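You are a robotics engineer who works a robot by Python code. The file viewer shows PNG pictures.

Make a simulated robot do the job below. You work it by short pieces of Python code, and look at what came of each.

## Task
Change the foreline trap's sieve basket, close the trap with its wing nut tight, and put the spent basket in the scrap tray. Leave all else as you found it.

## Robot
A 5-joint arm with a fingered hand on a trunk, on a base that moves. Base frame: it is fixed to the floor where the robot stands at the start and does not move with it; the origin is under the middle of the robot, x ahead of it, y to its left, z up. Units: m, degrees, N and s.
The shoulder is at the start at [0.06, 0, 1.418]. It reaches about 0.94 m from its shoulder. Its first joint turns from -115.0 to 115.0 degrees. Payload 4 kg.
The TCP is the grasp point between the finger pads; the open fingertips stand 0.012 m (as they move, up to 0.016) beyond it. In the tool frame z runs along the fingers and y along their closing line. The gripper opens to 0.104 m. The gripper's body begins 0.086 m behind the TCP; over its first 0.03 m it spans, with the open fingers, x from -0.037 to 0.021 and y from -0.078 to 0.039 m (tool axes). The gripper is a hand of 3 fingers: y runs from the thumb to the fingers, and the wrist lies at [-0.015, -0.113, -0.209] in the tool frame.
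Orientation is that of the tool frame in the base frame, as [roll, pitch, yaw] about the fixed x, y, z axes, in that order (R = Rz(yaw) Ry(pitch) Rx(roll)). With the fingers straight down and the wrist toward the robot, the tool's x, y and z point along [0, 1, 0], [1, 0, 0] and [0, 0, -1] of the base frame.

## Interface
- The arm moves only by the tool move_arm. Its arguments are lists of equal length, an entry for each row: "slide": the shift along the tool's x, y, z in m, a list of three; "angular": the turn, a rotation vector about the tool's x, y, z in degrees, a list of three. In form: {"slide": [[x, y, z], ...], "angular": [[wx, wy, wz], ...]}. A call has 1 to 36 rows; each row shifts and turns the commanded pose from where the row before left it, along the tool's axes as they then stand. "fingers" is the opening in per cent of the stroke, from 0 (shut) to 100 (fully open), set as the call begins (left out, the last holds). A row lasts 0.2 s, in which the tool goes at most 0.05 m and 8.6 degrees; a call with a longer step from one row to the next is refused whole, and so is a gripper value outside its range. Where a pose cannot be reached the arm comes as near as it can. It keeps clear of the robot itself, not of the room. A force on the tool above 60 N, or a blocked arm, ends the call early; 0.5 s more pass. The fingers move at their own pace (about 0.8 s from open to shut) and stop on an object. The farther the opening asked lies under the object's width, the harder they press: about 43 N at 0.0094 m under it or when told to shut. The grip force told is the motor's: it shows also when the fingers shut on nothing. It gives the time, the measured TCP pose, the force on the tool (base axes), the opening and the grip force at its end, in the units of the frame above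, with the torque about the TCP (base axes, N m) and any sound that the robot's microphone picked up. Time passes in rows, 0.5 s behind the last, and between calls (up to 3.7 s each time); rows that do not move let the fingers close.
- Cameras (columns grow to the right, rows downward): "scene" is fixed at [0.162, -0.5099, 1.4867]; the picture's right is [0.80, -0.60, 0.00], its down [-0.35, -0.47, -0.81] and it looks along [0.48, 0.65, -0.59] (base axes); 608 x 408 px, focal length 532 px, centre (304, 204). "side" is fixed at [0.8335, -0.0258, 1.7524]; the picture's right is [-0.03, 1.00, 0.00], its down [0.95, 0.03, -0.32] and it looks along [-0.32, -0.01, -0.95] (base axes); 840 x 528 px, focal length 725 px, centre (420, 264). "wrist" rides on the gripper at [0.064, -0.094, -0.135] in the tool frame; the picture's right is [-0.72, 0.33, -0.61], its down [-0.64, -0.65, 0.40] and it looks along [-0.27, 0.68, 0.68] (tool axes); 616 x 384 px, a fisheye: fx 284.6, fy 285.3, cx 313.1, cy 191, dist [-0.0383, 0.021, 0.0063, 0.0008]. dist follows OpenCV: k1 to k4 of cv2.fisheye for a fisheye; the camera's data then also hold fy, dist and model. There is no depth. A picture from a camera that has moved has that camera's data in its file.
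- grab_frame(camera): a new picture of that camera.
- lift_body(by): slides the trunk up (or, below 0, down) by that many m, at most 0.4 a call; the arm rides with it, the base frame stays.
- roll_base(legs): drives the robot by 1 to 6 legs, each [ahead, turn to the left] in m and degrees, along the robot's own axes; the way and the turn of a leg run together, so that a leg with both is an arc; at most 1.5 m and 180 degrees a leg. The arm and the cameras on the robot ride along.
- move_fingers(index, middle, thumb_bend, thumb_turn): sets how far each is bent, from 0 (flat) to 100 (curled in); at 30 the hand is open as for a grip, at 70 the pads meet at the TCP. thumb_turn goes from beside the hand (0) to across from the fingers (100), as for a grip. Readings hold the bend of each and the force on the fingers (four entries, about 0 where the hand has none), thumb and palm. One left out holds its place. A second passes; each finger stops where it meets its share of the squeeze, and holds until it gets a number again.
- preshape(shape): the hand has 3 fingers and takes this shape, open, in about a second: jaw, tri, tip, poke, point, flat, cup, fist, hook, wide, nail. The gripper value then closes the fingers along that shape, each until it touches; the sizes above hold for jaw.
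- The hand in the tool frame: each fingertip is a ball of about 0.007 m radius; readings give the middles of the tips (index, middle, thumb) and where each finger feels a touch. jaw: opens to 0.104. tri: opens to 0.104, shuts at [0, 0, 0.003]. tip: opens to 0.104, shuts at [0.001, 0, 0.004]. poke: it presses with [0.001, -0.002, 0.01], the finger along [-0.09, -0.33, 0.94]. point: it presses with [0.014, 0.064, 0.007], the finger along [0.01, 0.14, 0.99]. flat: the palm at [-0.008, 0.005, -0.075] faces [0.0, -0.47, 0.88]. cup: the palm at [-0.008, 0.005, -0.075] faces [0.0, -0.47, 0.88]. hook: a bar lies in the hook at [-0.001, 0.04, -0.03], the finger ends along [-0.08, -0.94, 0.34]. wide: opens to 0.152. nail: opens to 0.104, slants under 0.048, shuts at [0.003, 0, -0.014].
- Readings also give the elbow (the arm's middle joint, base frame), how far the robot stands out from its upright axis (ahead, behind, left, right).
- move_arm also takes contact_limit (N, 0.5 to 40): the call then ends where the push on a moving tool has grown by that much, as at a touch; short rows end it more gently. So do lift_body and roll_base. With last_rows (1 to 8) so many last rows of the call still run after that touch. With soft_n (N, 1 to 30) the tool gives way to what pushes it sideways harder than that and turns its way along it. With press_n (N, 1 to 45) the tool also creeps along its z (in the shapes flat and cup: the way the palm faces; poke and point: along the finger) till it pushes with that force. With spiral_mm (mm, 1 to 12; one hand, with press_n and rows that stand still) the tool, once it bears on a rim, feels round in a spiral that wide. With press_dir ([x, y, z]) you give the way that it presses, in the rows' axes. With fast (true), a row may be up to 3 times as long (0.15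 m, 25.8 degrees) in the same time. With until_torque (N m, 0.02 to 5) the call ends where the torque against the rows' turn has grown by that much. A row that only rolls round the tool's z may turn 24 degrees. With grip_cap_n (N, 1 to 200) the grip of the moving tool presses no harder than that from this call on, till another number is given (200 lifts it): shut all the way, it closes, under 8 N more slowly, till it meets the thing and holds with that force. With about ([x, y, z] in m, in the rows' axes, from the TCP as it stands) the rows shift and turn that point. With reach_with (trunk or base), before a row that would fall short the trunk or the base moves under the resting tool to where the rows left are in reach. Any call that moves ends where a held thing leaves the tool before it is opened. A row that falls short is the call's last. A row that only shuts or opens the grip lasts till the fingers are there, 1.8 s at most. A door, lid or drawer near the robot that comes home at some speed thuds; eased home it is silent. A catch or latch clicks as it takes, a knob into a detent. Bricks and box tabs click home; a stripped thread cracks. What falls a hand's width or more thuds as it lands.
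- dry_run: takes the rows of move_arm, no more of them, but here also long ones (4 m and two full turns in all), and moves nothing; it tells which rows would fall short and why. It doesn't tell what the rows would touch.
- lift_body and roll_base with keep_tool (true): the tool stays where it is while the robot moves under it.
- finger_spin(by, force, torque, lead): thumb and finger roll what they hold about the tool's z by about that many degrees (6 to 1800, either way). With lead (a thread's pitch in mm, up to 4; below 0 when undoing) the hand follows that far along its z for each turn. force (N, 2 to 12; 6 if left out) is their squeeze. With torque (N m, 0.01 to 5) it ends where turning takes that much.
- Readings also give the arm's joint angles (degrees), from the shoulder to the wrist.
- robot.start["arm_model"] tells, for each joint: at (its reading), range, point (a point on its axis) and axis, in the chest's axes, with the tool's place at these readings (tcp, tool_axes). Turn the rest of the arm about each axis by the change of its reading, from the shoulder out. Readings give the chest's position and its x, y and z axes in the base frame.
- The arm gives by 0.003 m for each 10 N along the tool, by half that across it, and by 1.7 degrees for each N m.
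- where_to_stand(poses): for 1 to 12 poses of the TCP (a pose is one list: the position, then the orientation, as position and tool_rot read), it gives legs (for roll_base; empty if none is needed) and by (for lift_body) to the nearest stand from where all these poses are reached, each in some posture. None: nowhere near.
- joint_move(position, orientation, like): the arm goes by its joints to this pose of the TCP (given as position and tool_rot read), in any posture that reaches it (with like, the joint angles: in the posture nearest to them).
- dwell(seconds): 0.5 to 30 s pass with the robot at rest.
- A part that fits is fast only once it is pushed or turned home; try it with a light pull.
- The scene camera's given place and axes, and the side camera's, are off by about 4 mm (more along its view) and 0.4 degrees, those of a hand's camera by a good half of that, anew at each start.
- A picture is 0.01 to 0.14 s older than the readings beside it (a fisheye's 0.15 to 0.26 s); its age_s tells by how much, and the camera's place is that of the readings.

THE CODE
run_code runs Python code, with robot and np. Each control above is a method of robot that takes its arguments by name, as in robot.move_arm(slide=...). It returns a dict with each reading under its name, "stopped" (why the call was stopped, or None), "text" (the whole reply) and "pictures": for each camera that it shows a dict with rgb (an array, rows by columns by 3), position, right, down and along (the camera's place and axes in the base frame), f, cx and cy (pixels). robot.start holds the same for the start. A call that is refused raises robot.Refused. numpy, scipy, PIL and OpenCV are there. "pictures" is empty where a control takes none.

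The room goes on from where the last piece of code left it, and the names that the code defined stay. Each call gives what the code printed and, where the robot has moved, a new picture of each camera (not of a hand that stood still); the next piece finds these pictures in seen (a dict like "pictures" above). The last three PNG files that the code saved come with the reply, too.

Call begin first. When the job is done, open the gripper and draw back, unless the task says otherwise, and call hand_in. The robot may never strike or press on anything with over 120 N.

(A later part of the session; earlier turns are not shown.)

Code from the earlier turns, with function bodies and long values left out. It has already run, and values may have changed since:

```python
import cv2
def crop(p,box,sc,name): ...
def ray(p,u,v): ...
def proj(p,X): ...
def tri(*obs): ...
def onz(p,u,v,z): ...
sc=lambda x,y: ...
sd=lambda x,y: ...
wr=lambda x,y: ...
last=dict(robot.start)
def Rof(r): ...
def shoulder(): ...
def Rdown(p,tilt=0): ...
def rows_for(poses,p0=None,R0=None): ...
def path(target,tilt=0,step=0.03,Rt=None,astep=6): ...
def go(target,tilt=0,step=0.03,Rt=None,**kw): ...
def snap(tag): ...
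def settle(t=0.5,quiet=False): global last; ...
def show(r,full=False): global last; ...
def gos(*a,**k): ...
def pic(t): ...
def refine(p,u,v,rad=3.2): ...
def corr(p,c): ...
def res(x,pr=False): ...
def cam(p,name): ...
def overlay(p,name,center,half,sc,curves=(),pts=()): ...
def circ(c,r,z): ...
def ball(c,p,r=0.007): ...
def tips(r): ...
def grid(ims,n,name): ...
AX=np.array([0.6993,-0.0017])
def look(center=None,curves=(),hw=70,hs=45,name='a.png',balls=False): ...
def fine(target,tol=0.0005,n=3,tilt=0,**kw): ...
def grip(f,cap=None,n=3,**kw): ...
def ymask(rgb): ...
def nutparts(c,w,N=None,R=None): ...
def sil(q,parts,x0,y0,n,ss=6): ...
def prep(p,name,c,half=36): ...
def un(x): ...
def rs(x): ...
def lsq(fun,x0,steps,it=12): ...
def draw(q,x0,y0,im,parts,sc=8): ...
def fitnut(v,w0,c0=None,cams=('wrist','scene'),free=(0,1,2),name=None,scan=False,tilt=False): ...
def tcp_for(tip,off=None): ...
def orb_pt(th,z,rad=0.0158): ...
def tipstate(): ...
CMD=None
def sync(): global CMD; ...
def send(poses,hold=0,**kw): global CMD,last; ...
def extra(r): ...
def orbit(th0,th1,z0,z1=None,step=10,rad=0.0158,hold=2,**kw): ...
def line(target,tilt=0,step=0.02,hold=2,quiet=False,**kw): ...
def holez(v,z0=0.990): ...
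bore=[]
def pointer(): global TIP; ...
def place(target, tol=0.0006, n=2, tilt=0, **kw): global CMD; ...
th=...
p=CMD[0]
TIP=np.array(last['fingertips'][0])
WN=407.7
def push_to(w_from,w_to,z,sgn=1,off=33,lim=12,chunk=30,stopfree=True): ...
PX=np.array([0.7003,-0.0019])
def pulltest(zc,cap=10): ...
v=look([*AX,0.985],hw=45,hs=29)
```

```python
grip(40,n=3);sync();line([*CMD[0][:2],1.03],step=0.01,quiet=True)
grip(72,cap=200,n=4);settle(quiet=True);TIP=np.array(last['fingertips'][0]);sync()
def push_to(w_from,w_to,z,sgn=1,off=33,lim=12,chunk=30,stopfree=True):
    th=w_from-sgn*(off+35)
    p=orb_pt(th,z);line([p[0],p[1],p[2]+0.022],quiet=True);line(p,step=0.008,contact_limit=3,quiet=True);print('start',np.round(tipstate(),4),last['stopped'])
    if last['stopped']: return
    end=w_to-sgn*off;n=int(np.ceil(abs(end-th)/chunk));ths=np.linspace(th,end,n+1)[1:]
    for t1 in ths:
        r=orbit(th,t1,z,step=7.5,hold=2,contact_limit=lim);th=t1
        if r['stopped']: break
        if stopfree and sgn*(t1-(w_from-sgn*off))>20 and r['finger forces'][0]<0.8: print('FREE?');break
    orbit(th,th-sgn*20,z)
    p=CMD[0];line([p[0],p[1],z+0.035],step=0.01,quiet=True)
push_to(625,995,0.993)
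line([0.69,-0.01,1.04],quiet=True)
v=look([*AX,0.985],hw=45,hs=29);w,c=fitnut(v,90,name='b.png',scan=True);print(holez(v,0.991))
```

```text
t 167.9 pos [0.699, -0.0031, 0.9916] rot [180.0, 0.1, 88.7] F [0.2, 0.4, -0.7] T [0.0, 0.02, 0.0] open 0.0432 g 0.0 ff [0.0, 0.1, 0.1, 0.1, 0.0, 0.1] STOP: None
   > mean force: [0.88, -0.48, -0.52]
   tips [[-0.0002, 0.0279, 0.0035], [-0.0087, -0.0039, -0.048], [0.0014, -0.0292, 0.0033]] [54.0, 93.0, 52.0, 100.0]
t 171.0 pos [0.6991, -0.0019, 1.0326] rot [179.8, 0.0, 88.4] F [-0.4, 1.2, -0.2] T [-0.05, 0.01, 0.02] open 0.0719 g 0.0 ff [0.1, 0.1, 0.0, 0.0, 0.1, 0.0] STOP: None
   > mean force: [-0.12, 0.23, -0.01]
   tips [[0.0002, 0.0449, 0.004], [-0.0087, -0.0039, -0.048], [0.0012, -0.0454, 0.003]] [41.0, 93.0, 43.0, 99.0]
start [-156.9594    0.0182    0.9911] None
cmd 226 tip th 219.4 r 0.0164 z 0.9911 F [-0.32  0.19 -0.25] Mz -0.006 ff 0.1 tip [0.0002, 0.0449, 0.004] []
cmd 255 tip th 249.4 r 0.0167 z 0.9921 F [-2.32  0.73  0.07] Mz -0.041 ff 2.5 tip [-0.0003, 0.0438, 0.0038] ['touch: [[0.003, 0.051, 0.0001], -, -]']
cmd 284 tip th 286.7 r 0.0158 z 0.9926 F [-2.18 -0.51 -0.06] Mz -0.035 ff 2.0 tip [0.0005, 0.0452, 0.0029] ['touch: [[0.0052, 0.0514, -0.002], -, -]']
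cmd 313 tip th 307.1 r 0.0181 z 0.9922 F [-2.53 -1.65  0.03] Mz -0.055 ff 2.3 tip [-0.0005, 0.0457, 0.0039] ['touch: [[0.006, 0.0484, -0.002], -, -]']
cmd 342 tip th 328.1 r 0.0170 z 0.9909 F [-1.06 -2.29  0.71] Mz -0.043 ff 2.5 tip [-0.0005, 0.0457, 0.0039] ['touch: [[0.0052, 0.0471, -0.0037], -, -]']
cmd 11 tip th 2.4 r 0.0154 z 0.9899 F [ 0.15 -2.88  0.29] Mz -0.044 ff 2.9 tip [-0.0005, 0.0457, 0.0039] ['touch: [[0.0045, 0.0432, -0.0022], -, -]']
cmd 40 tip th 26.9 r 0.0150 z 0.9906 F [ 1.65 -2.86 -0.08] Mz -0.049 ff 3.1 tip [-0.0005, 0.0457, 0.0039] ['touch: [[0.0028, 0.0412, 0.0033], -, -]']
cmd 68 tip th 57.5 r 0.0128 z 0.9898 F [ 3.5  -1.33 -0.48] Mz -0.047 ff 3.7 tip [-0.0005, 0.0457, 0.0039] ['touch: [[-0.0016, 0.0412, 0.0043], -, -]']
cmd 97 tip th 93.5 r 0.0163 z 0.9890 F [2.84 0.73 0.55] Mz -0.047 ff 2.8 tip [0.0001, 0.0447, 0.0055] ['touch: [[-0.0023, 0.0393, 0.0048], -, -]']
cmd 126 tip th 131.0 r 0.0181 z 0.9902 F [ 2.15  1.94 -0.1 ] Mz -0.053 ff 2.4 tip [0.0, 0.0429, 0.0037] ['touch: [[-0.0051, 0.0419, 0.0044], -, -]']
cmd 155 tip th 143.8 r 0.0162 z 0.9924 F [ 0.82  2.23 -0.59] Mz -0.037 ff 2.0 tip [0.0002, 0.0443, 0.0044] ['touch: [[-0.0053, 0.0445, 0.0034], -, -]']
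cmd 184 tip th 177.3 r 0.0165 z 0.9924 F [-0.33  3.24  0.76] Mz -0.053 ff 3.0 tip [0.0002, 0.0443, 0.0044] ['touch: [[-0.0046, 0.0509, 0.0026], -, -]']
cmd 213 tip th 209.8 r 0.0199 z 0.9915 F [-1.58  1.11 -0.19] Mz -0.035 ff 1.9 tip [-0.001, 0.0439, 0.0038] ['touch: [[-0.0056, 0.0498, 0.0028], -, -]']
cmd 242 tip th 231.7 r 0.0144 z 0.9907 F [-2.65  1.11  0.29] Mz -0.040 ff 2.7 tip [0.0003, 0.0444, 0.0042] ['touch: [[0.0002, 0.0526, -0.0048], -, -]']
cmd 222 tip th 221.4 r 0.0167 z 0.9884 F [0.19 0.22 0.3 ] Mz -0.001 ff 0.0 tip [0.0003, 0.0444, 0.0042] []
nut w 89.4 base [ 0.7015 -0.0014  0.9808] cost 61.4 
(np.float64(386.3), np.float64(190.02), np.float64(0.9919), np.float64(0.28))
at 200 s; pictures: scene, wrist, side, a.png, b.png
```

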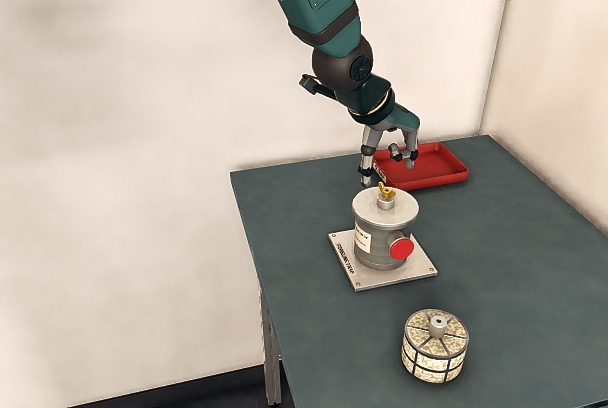

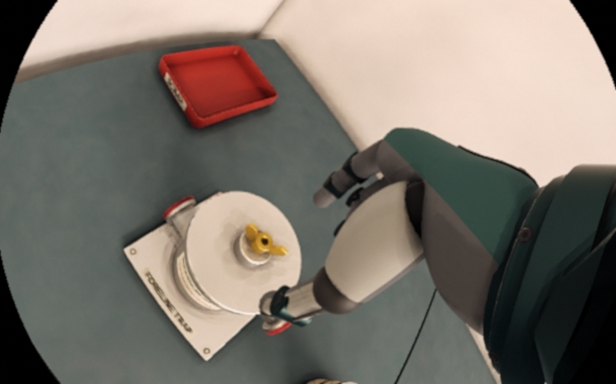

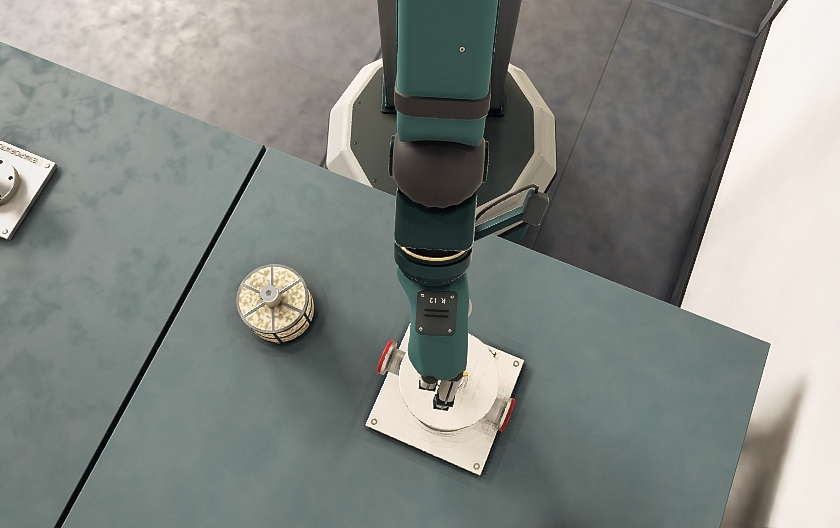

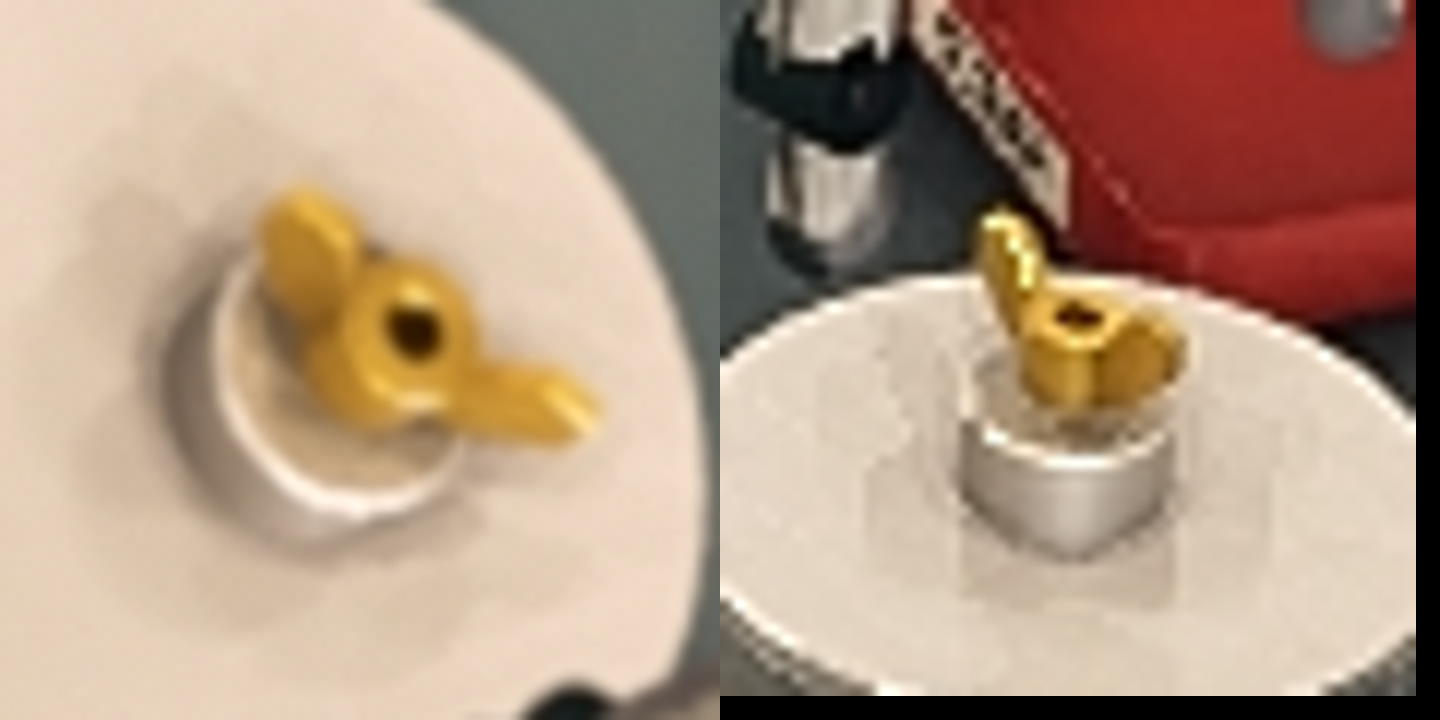

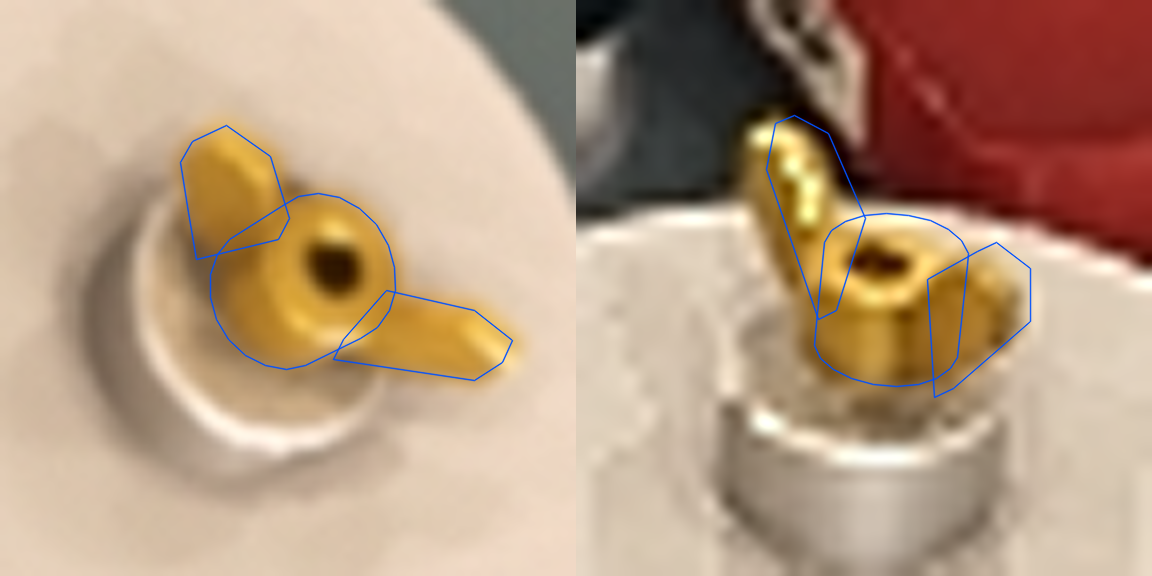

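```python
push_to(989,1355,0.9955)
line([0.69,-0.01,1.04],quiet=True)
v=look([*AX,0.985],hw=45,hs=29);w,c=fitnut(v,90,c0=[*AX,0.982],name='b.png',scan=True);print(holez(v,0.993))
```

```text
start [-160.9439    0.0163    0.9951] None
cmd 230 tip th 228.1 r 0.0162 z 0.9946 F [ 0.29 -0.11  0.2 ] Mz 0.005 ff 0.0 tip [0.0002, 0.0439, 0.0032] []
cmd 258 tip th 247.1 r 0.0171 z 0.9925 F [-2.37  1.22  0.41] Mz -0.045 ff 2.6 tip [0.0001, 0.0431, 0.0039] ['touch: [[0.0028, 0.0508, 0.0003], -, -]']
cmd 287 tip th 288.4 r 0.0163 z 0.9934 F [-1.69 -1.21 -0.57] Mz -0.032 ff 2.0 tip [0.0001, 0.0458, 0.0042] ['touch: [[0.0046, 0.0518, -0.0007], -, -]']
cmd 316 tip th 305.0 r 0.0156 z 0.9939 F [-2.09 -1.73  0.03] Mz -0.042 ff 2.5 tip [-0.0005, 0.0441, 0.005] ['touch: [[0.0064, 0.047, -0.0026], -, -]']
cmd 344 tip th 342.3 r 0.0152 z 0.9924 F [-1.54 -2.58 -0.1 ] Mz -0.045 ff 2.4 tip [0.0005, 0.0452, 0.0038] ['touch: [[0.006, 0.0463, -0.0021], -, -]']
cmd 13 tip th 4.3 r 0.0155 z 0.9918 F [ 0.54 -2.98  0.32] Mz -0.047 ff 2.7 tip [0.0005, 0.0452, 0.0038] ['touch: [[0.0047, 0.0448, -0.0015], -, -]']
cmd 42 tip th 30.2 r 0.0156 z 0.9928 F [ 1.48 -2.61 -0.38] Mz -0.047 ff 3.2 tip [0.0005, 0.0452, 0.0038] ['touch: [[0.0037, 0.0398, 0.0038], -, -]']
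cmd 70 tip th 69.9 r 0.0149 z 0.9937 F [ 3.41 -1.16  0.23] Mz -0.053 ff 3.3 tip [0.0001, 0.0439, 0.0036] ['touch: [[-0.001, 0.0391, 0.0038], -, -]']
cmd 99 tip th 93.7 r 0.0157 z 0.9948 F [ 2.95  0.77 -0.31] Mz -0.047 ff 2.9 tip [0.0001, 0.0439, 0.0036] ['touch: [[-0.0028, 0.0404, 0.0043], -, -]']
cmd 127 tip th 131.1 r 0.0175 z 0.9939 F [2.15 1.62 0.45] Mz -0.047 ff 2.4 tip [-0.0003, 0.043, 0.0033] ['touch: [[-0.0044, 0.0418, 0.0037], -, -]']
cmd 156 tip th 149.7 r 0.0174 z 0.9934 F [ 1.35  2.2  -0.25] Mz -0.045 ff 2.3 tip [0.0004, 0.0446, 0.0044] ['touch: [[-0.0048, 0.0436, 0.004], -, -]']
cmd 185 tip th 185.1 r 0.0176 z 0.9934 F [-0.68  3.24 -0.06] Mz -0.058 ff 2.9 tip [-0.0014, 0.0424, 0.0043] ['touch: [[-0.0056, 0.0502, 0.003], -, -]']
cmd 213 tip th 206.3 r 0.0166 z 0.9929 F [-1.77  1.84 -0.64] Mz -0.040 ff 2.4 tip [-0.0002, 0.044, 0.0041] ['touch: [[-0.0049, 0.051, 0.0025], -, -]']
cmd 242 tip th 233.9 r 0.0161 z 0.9919 F [-2.64  1.19  0.88] Mz -0.046 ff 2.7 tip [-0.0002, 0.044, 0.0041] ['touch: [[0.0014, 0.051, -0.0034], -, -]']
cmd 222 tip th 223.0 r 0.0158 z 0.9928 F [-0.57  0.04 -0.56] Mz -0.007 ff 0.0 tip [-0.0001, 0.0452, 0.004] []
nut w 90.1 base [ 0.7011 -0.0014  0.9821] cost 61.7 
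(np.float64(386.38), np.float64(189.68), np.float64(0.9926), np.float64(0.24))
at 228 s; pictures: scene, wrist, side, a.png, b.png
```

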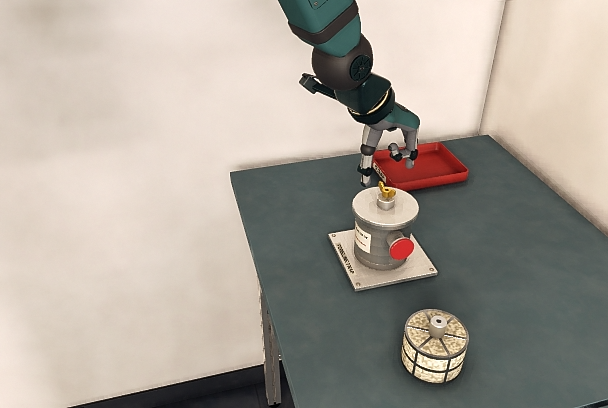

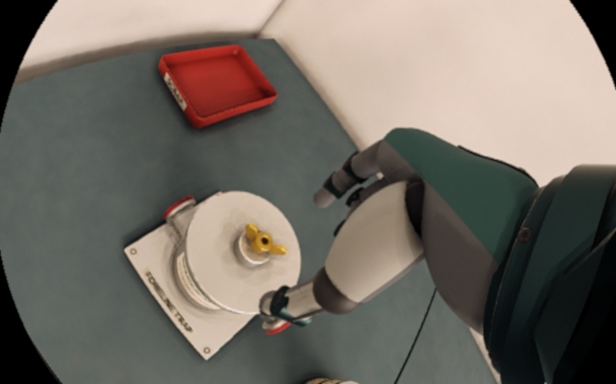

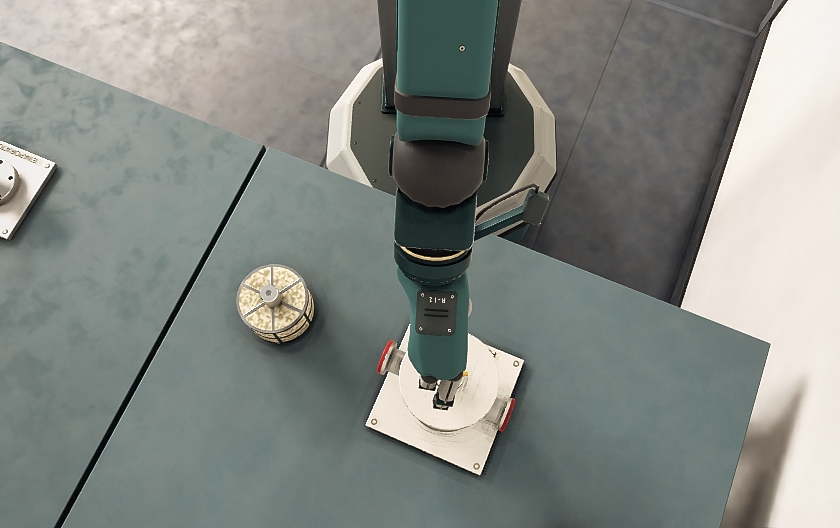

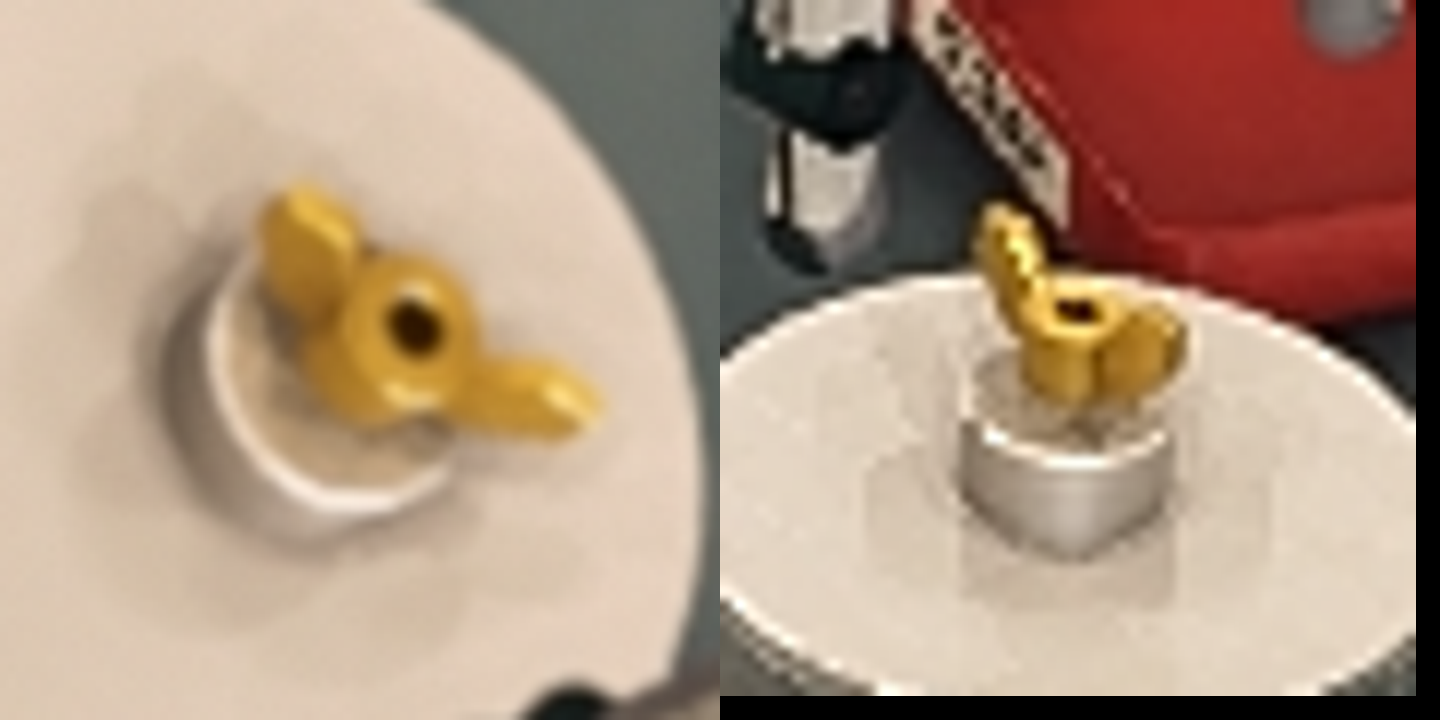

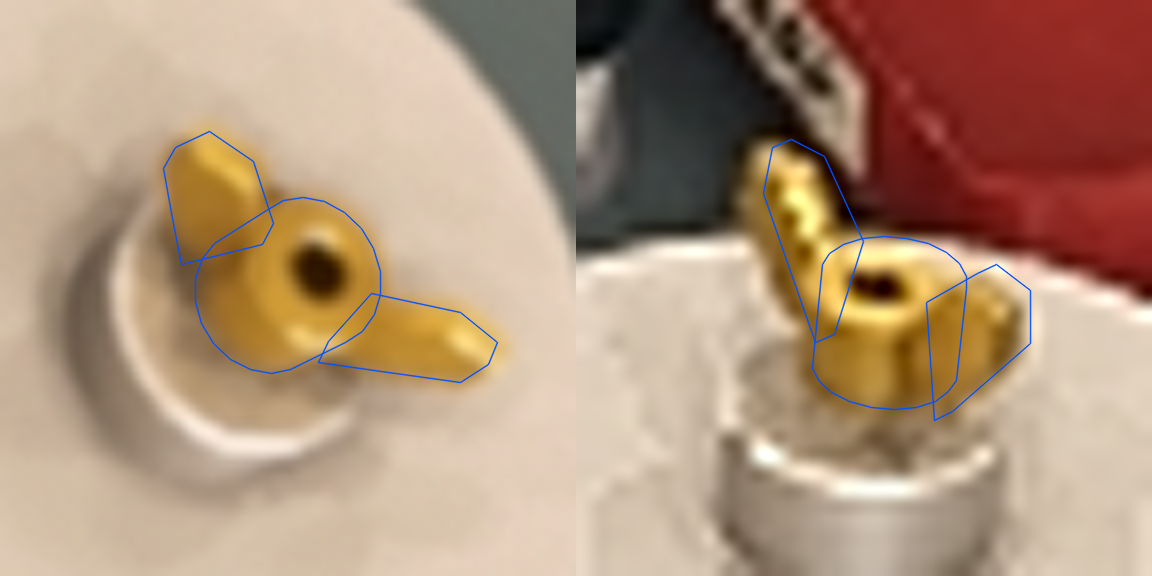

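```python
def hole_w(v,guess,rad=4.5):
    q=cam(v['wrist'],'wrist');u=proj(q,guess)[0]
    g=cv2.GaussianBlur(v['wrist']['rgb'].astype(np.float32)[:,:,:2].mean(2),(0,0),1.5)
    x0,y0=int(round(u[0])),int(round(u[1]));pt=g[y0-6:y0+7,x0-6:x0+7];j,i=np.unravel_index(pt.argmin(),pt.shape)
    a,b=refine(v['wrist'],x0-6+i,y0-6+j,rad)
    X=onz(q,a,b,guess[2]);r=v['r'];Xt=Rof(r).T@(X-np.array(r['position']))
    return X,Xt
def nudge(target,n=3,tol=0.0006,gain=0.8,tilt=0,**kw):
    global CMD
    # shift the commanded pose by what is left, without re-syncing
    t=np.array(target,float)
    for i in range(n):
        e=t-last['position']
        if np.abs(e).max()<tol: break
        line(CMD[0]+gain*e,tilt=tilt,quiet=True,hold=3,**kw)
        if last['stopped']: break
    print('nudged',last['position'],'cmd-meas',(CMD[0]-last['position'])*1000)
line([*PX,1.02],fingers=35)
line([*PX,1.003],step=0.005,hold=3);nudge([*PX,1.003])
v=snap('h');print(hole_w(v,[*AX,0.9935]))
line(CMD[0]+[0,0,-0.009],step=0.003,hold=3)
v=snap('h');print(hole_w(v,[*AX,0.9935]))
v=look([*AX,0.985],hw=45,hs=29,balls=True)
```

```text
t 229.4 pos [0.6989, -0.0015, 1.0193] rot [-179.7, -0.2, 88.3] F [-0.9, -0.3, -0.5] T [0.01, 0.0, 0.0] open 0.0291 g 0.0 ff [0.0, 0.0, 0.0, 0.1, 0.1, 0.0] STOP: None
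   > mean force: [0.11, -0.23, 0.05]
t 230.9 pos [0.7002, -0.0032, 1.0025] rot [-179.8, -0.2, 88.2] F [0.0, -0.8, 0.2] T [0.02, 0.0, -0.03] open 0.0336 g 0.2 ff [0.1, 0.1, 0.0, 0.1, 0.0, 0.0] STOP: None
   > mean force: [0.22, -0.08, 0.14]
nudged [0.6998, -0.0016, 1.0026] cmd-meas [-0.06  1.38  1.68]
(array([ 0.6997, -0.0017,  0.9935]), array([-0.0001, -0.0001,  0.0091]))
t 234.2 pos [0.6997, -0.0009, 0.9944] rot [-179.8, -0.3, 88.3] F [0.2, 0.1, 0.3] T [0.01, 0.0, 0.03] open 0.0336 g 0.1 ff [0.0, 0.0, 0.1, 0.0, 0.0, 0.0] STOP: None
   > mean force: [-0.2, -0.38, 0.27]
(array([ 0.6997, -0.0018,  0.9935]), array([-0.0009,  0.0001,  0.0009]))
at 234 s; pictures: scene, wrist, side, a.png
```

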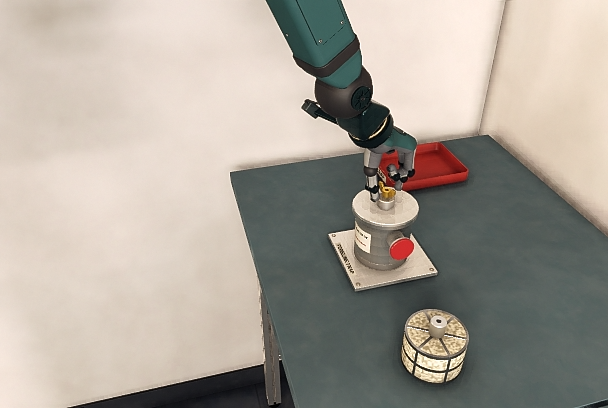

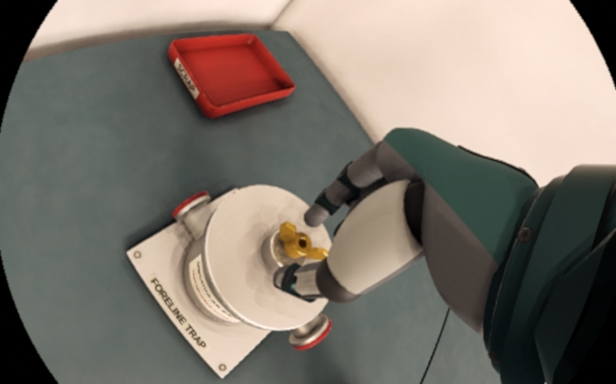

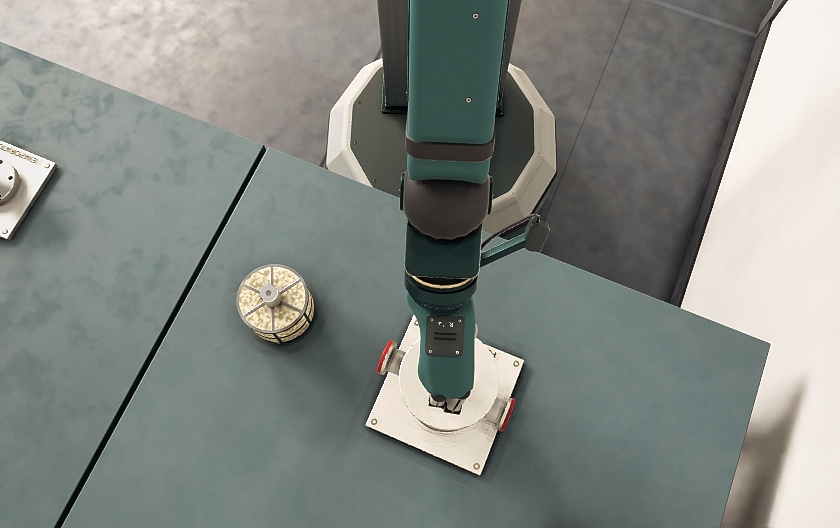

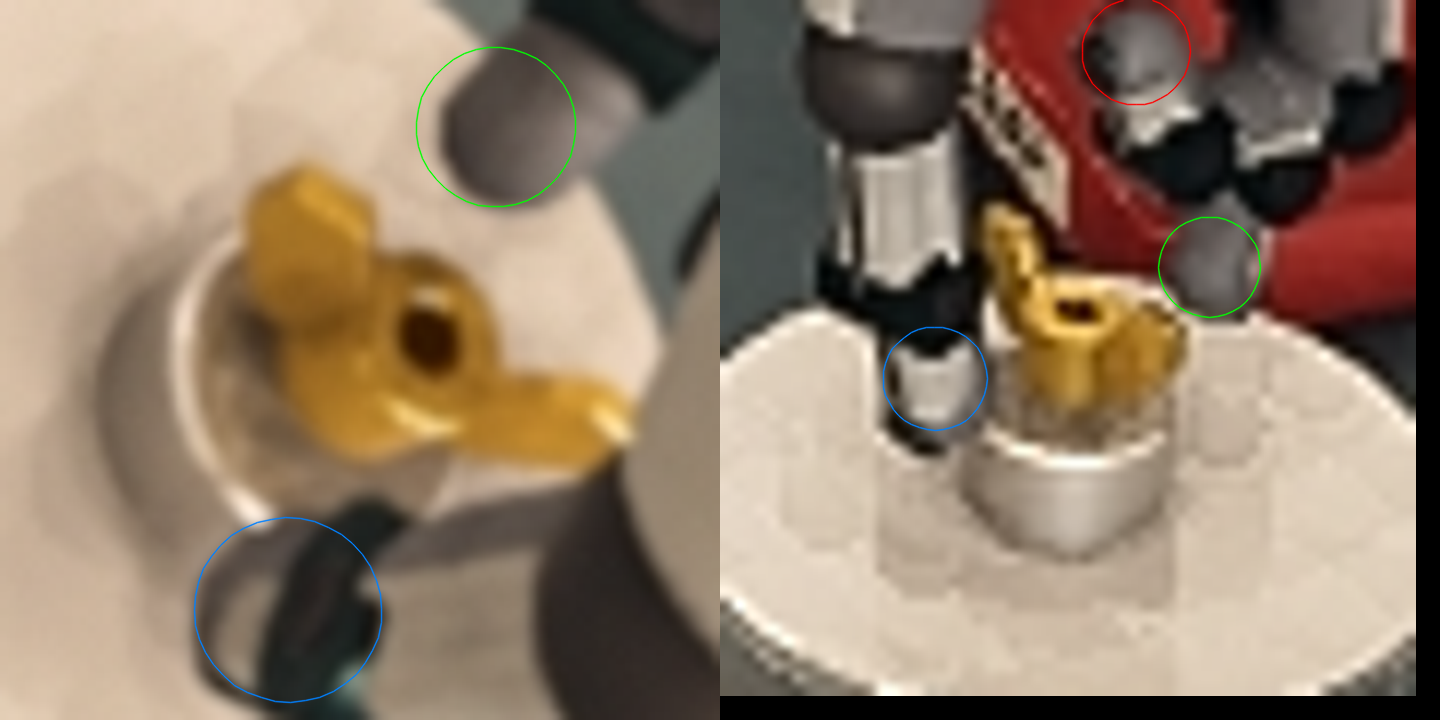

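```python
line(CMD[0]+[0.0003,-0.001,-0.0015],hold=3)
grip(0,cap=10,n=6);print(extra(last))
r=line(CMD[0]+[0,0,0.004],step=0.001,hold=3,contact_limit=5);print(r['fingertips'])
v=look([*AX,0.985],hw=45,hs=29)
```

```text
t 235.1 pos [0.699, -0.0023, 0.9916] rot [-179.8, -0.2, 88.3] F [1.1, 0.1, 0.2] T [0.01, 0.0, 0.01] open 0.0336 g 0.1 ff [0.0, 0.0, 0.1, 0.0, 0.1, 0.0] STOP: None
   > mean force: [0.19, -0.22, 0.03]
t 237.8 pos [0.6984, -0.0018, 0.992] rot [-179.8, -0.2, 88.2] F [-0.1, -2.3, -1.0] T [-0.04, -0.01, -0.03] open 0.0095 g 10.4 ff [8.1, 0.1, 0.1, 0.0, 7.7, 0.0] STOP: None
   > mean force: [0.01, -1.08, -0.18]
   > touch: [[0.0022, 0.0072, 0.0042], -, [0.0022, -0.0068, 0.0031]]
   tips [[0.0007, 0.012, 0.0041], [-0.0085, -0.0022, -0.0584], [-0.001, -0.0122, 0.0027]] [65.0, 100.0, 67.0, 100.0]
['touch: [[0.0022, 0.0072, 0.0042], -, [0.0022, -0.0068, 0.0031]]']
t 239.8 pos [0.6978, -0.0036, 0.9934] rot [-179.8, -0.2, 88.2] F [1.1, -2.2, -1.3] T [-0.01, -0.03, -0.01] open 0.0086 g 10.2 ff [9.1, 0.0, 0.1, 0.0, 8.8, 0.0] STOP: stopped in row 7: the force on the tool changed by as much as was asked; the commanded pose now lies on the row's line, as far along as the tool got
   > mean force: [-0.92, -2.9, -4.67]
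   > touch: [[0.0017, 0.0085, 0.0039], -, [0.0019, -0.0052, 0.0017]]
   > stopped in row 7: the force on the tool changed by as much as was asked; the commanded pose now lies on the row's line, as far along as the tool got
[[0.0007, 0.012, 0.0041], [-0.0085, -0.0022, -0.0584], [-0.0007, -0.0121, 0.0018]]
at 240 s; pictures: scene, wrist, side, a.png
```

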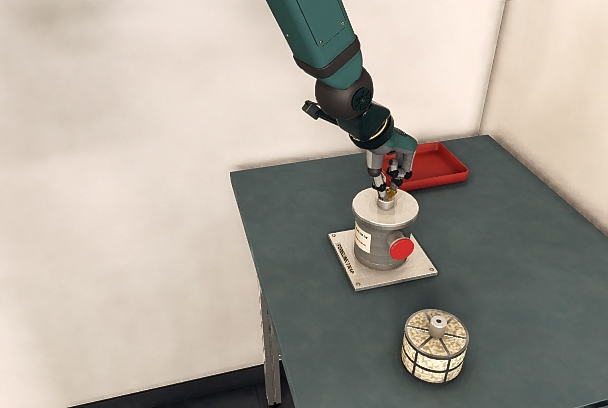

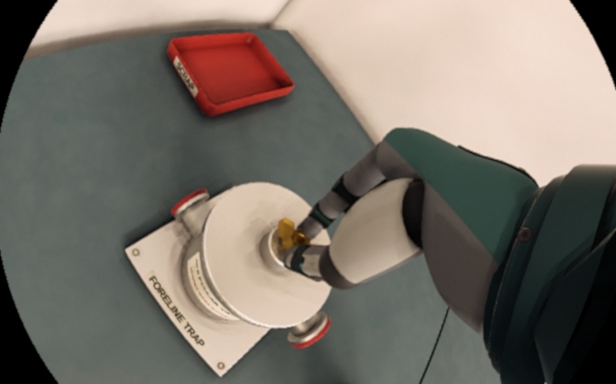

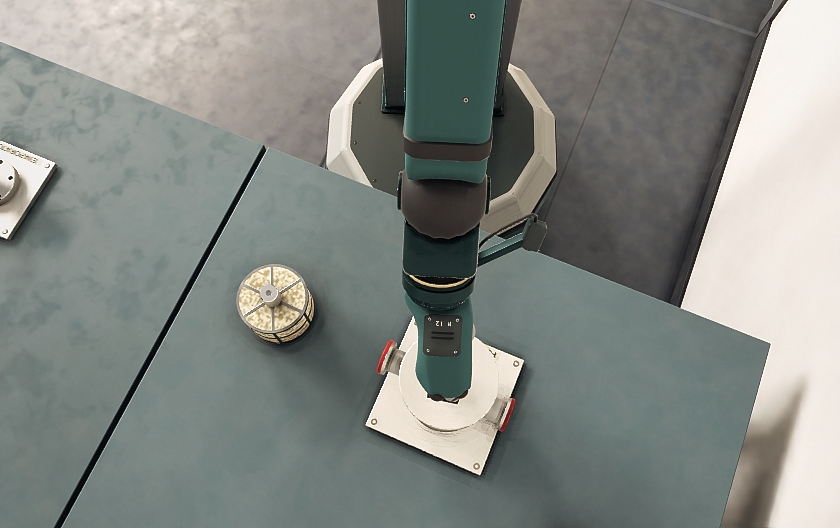

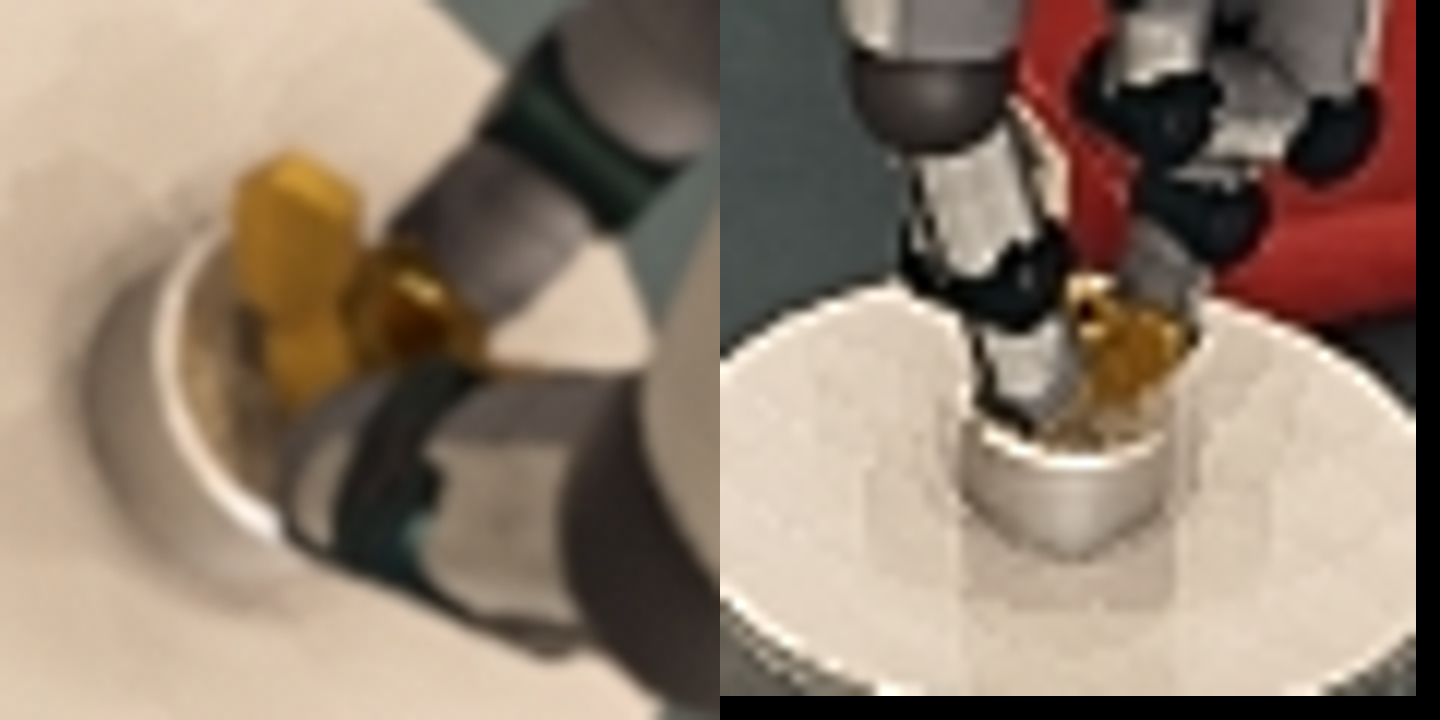

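```python
grip(40,n=3);sync();line([*CMD[0][:2],1.03],step=0.01,quiet=True)
ZT=0.9904
def bore_fit(v,d,rr,rh=0.003,ret=False):
    q=cam(v['wrist'],'wrist');X,_=hole_w(v,[*AX,ZT],rad=6)
    u=proj(q,X)[0];x0,y0=int(u[0])-9,int(u[1])-9;n=19
    im=v['wrist']['rgb'][y0:y0+n,x0:x0+n].astype(float)
    def disc(c,r,z,ss=10):
        m=np.zeros((n*ss,n*ss),np.uint8);uv=((proj(q,circ(c,r,z))-[x0,y0]+.5)*ss-.5)*16
        cv2.fillConvexPoly(m,uv.round().astype(np.int32),255,cv2.LINE_AA,4);return m.astype(np.float32)/255
    f=lambda m:cv2.GaussianBlur(cv2.resize(m,(n,n),interpolation=cv2.INTER_AREA),(0,0),0.9)
    best=1e18
    for ex in (-0.0002,0,0.0002):
      for ey in (-0.0002,0,0.0002):
        c=X[:2]+[ex,ey];H=disc(c,rh,ZT);G=disc(c,rr,ZT-d)*H
        wgt=f(disc(c,rh+0.0005,ZT)).ravel()
        A=np.stack([f(1-H).ravel(),f(H-G).ravel(),f(G).ravel()],1)*wgt[:,None];b=im.reshape(-1,3)*wgt[:,None]
        co=np.linalg.lstsq(A,b,rcond=None)[0];e=((A@co-b)**2).sum(0)@[0.1,0.1,1]
        best=min(best,e)
    return best
for rh in (0.0027,0.003):
  for rr in (0.002,0.0025,0.003):
    print(rh,rr,[ (round(d*1000,1),int(sum(bore_fit(v,d,rr,rh) for v in bore[1:]))) for d in (0.002,0.003,0.004,0.005,0.006,0.007,0.009)])
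```

```text
t 241.3 pos [0.7001, -0.0031, 0.9938] rot [-179.8, -0.2, 88.2] F [0.2, 0.5, 0.7] T [0.02, 0.0, -0.02] open 0.0431 g 0.0 ff [0.0, 0.0, 0.0, 0.1, 0.0, 0.1] STOP: None
   > mean force: [0.2, -0.73, -0.38]
   tips [[0.0012, 0.0276, 0.0043], [-0.0089, -0.0031, -0.047], [-0.0007, -0.0289, 0.0028]] [54.0, 93.0, 53.0, 100.0]
0.0027 0.002 [(2.0, 25761), (3.0, 35164), (4.0, 43206), (5.0, 48961), (6.0, 53537), (7.0, 58206), (9.0, 67205)]
0.0027 0.0025 [(2.0, 48766), (3.0, 49703), (4.0, 50162), (5.0, 51190), (6.0, 52880), (7.0, 55374), (9.0, 61530)]
0.0027 0.003 [(2.0, 71215), (3.0, 65586), (4.0, 61467), (5.0, 58956), (6.0, 57385), (7.0, 57043), (9.0, 58883)]
0.003 0.002 [(2.0, 27386), (3.0, 35735), (4.0, 46660), (5.0, 57737), (6.0, 66900), (7.0, 74225), (9.0, 86148)]
0.003 0.0025 [(2.0, 47691), (3.0, 55299), (4.0, 58731), (5.0, 61658), (6.0, 65059), (7.0, 69240), (9.0, 78678)]
0.003 0.003 [(2.0, 80513), (3.0, 76330), (4.0, 73154), (5.0, 71212), (6.0, 70246), (7.0, 70492), (9.0, 74828)]
at 243 s; pictures: scene, wrist, side
```

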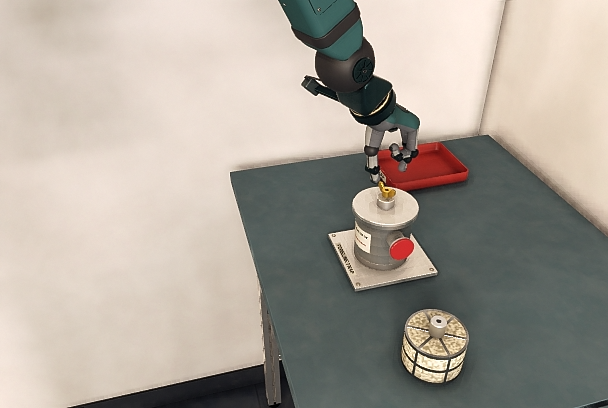

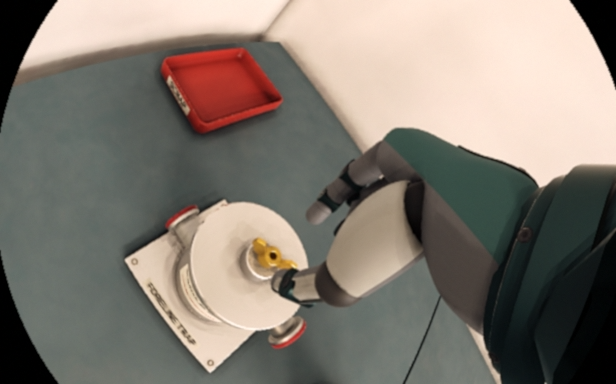

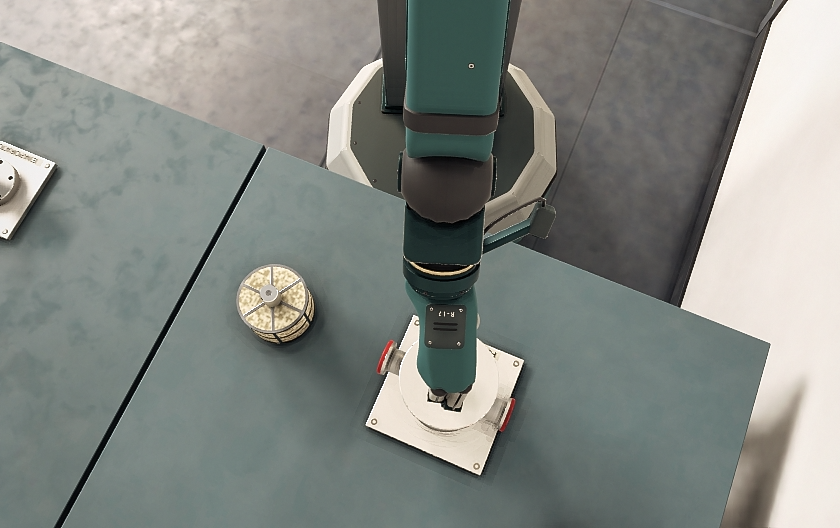

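```python
grip(72,cap=200,n=4);settle(quiet=True);TIP=np.array(last['fingertips'][0]);sync()
push_to(1350,1715,0.9965)
line([0.69,-0.01,1.04],quiet=True)
v=look([*AX,0.985],hw=45,hs=29);w,c=fitnut(v,90,c0=[*AX,0.982],name='b.png',scan=True);print(holez(v,0.994))
```

```text
t 244.0 pos [0.6981, -0.0014, 1.0294] rot [-179.8, -0.2, 88.3] F [0.2, -0.5, 0.0] T [0.03, 0.01, -0.01] open 0.074 g 0.1 ff [0.0, 0.0, 0.0, 0.0, 0.0, 0.0] STOP: None
   > mean force: [-0.13, -0.05, -0.06]
   tips [[0.0001, 0.0436, 0.0041], [-0.0089, -0.0031, -0.047], [-0.0005, -0.0458, 0.0033]] [41.0, 93.0, 42.0, 100.0]
start [-155.1788    0.0156    0.9986] None
cmd 231 tip th 238.6 r 0.0158 z 0.9987 F [-1.2  -0.09  0.09] Mz -0.015 ff 0.9 tip [0.0001, 0.0436, 0.0041] ['touch: [[0.0045, 0.0512, 0.0047], -, -]']
cmd 259 tip th 255.4 r 0.0149 z 0.9954 F [-2.95  0.12 -0.3 ] Mz -0.043 ff 2.7 tip [0.0001, 0.0436, 0.0041] ['touch: [[0.0034, 0.0513, 0.0042], -, -]']
cmd 288 tip th 294.7 r 0.0188 z 0.9965 F [-1.96 -1.01  0.66] Mz -0.041 ff 2.0 tip [0.0, 0.0463, 0.0041] ['touch: [[0.0054, 0.0496, 0.002], -, -]']
cmd 316 tip th 310.8 r 0.0194 z 0.9965 F [-1.44 -1.41  0.04] Mz -0.039 ff 2.0 tip [-0.0003, 0.045, 0.0046] ['touch: [[0.0067, 0.0481, 0.0018], -, -]']
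cmd 345 tip th 338.5 r 0.0191 z 0.9992 F [-0.9  -2.07 -0.2 ] Mz -0.043 ff 2.1 tip [-0.0001, 0.0457, 0.0033] ['touch: [[0.0051, 0.0449, 0.0018], -, -]']
cmd 13 tip th 7.7 r 0.0179 z 0.9975 F [-0.33 -2.58  0.03] Mz -0.045 ff 2.3 tip [0.0008, 0.0444, 0.0044] ['touch: [[0.0063, 0.0435, 0.003], -, -]']
cmd 42 tip th 27.4 r 0.0174 z 0.9968 F [ 1.17 -2.42 -0.65] Mz -0.047 ff 2.5 tip [0.0005, 0.0449, 0.0042] ['touch: [[0.004, 0.041, 0.0023], -, -]']
cmd 71 tip th 69.7 r 0.0139 z 0.9971 F [0.26 0.2  0.28] Mz -0.002 ff 0.1 tip [-0.0002, 0.0426, 0.0031] []
FREE?
cmd 51 tip th 49.1 r 0.0156 z 0.9971 F [ 0.09 -0.15 -0.23] Mz -0.003 ff 0.1 tip [0.0002, 0.044, 0.0043] []
nut w 115.7 base [ 0.6986 -0.0022  0.9823] cost 59.4 
(np.float64(386.28), np.float64(189.67), np.float64(0.9926), np.float64(0.34))
at 263 s; pictures: scene, wrist, side, a.png, b.png
```

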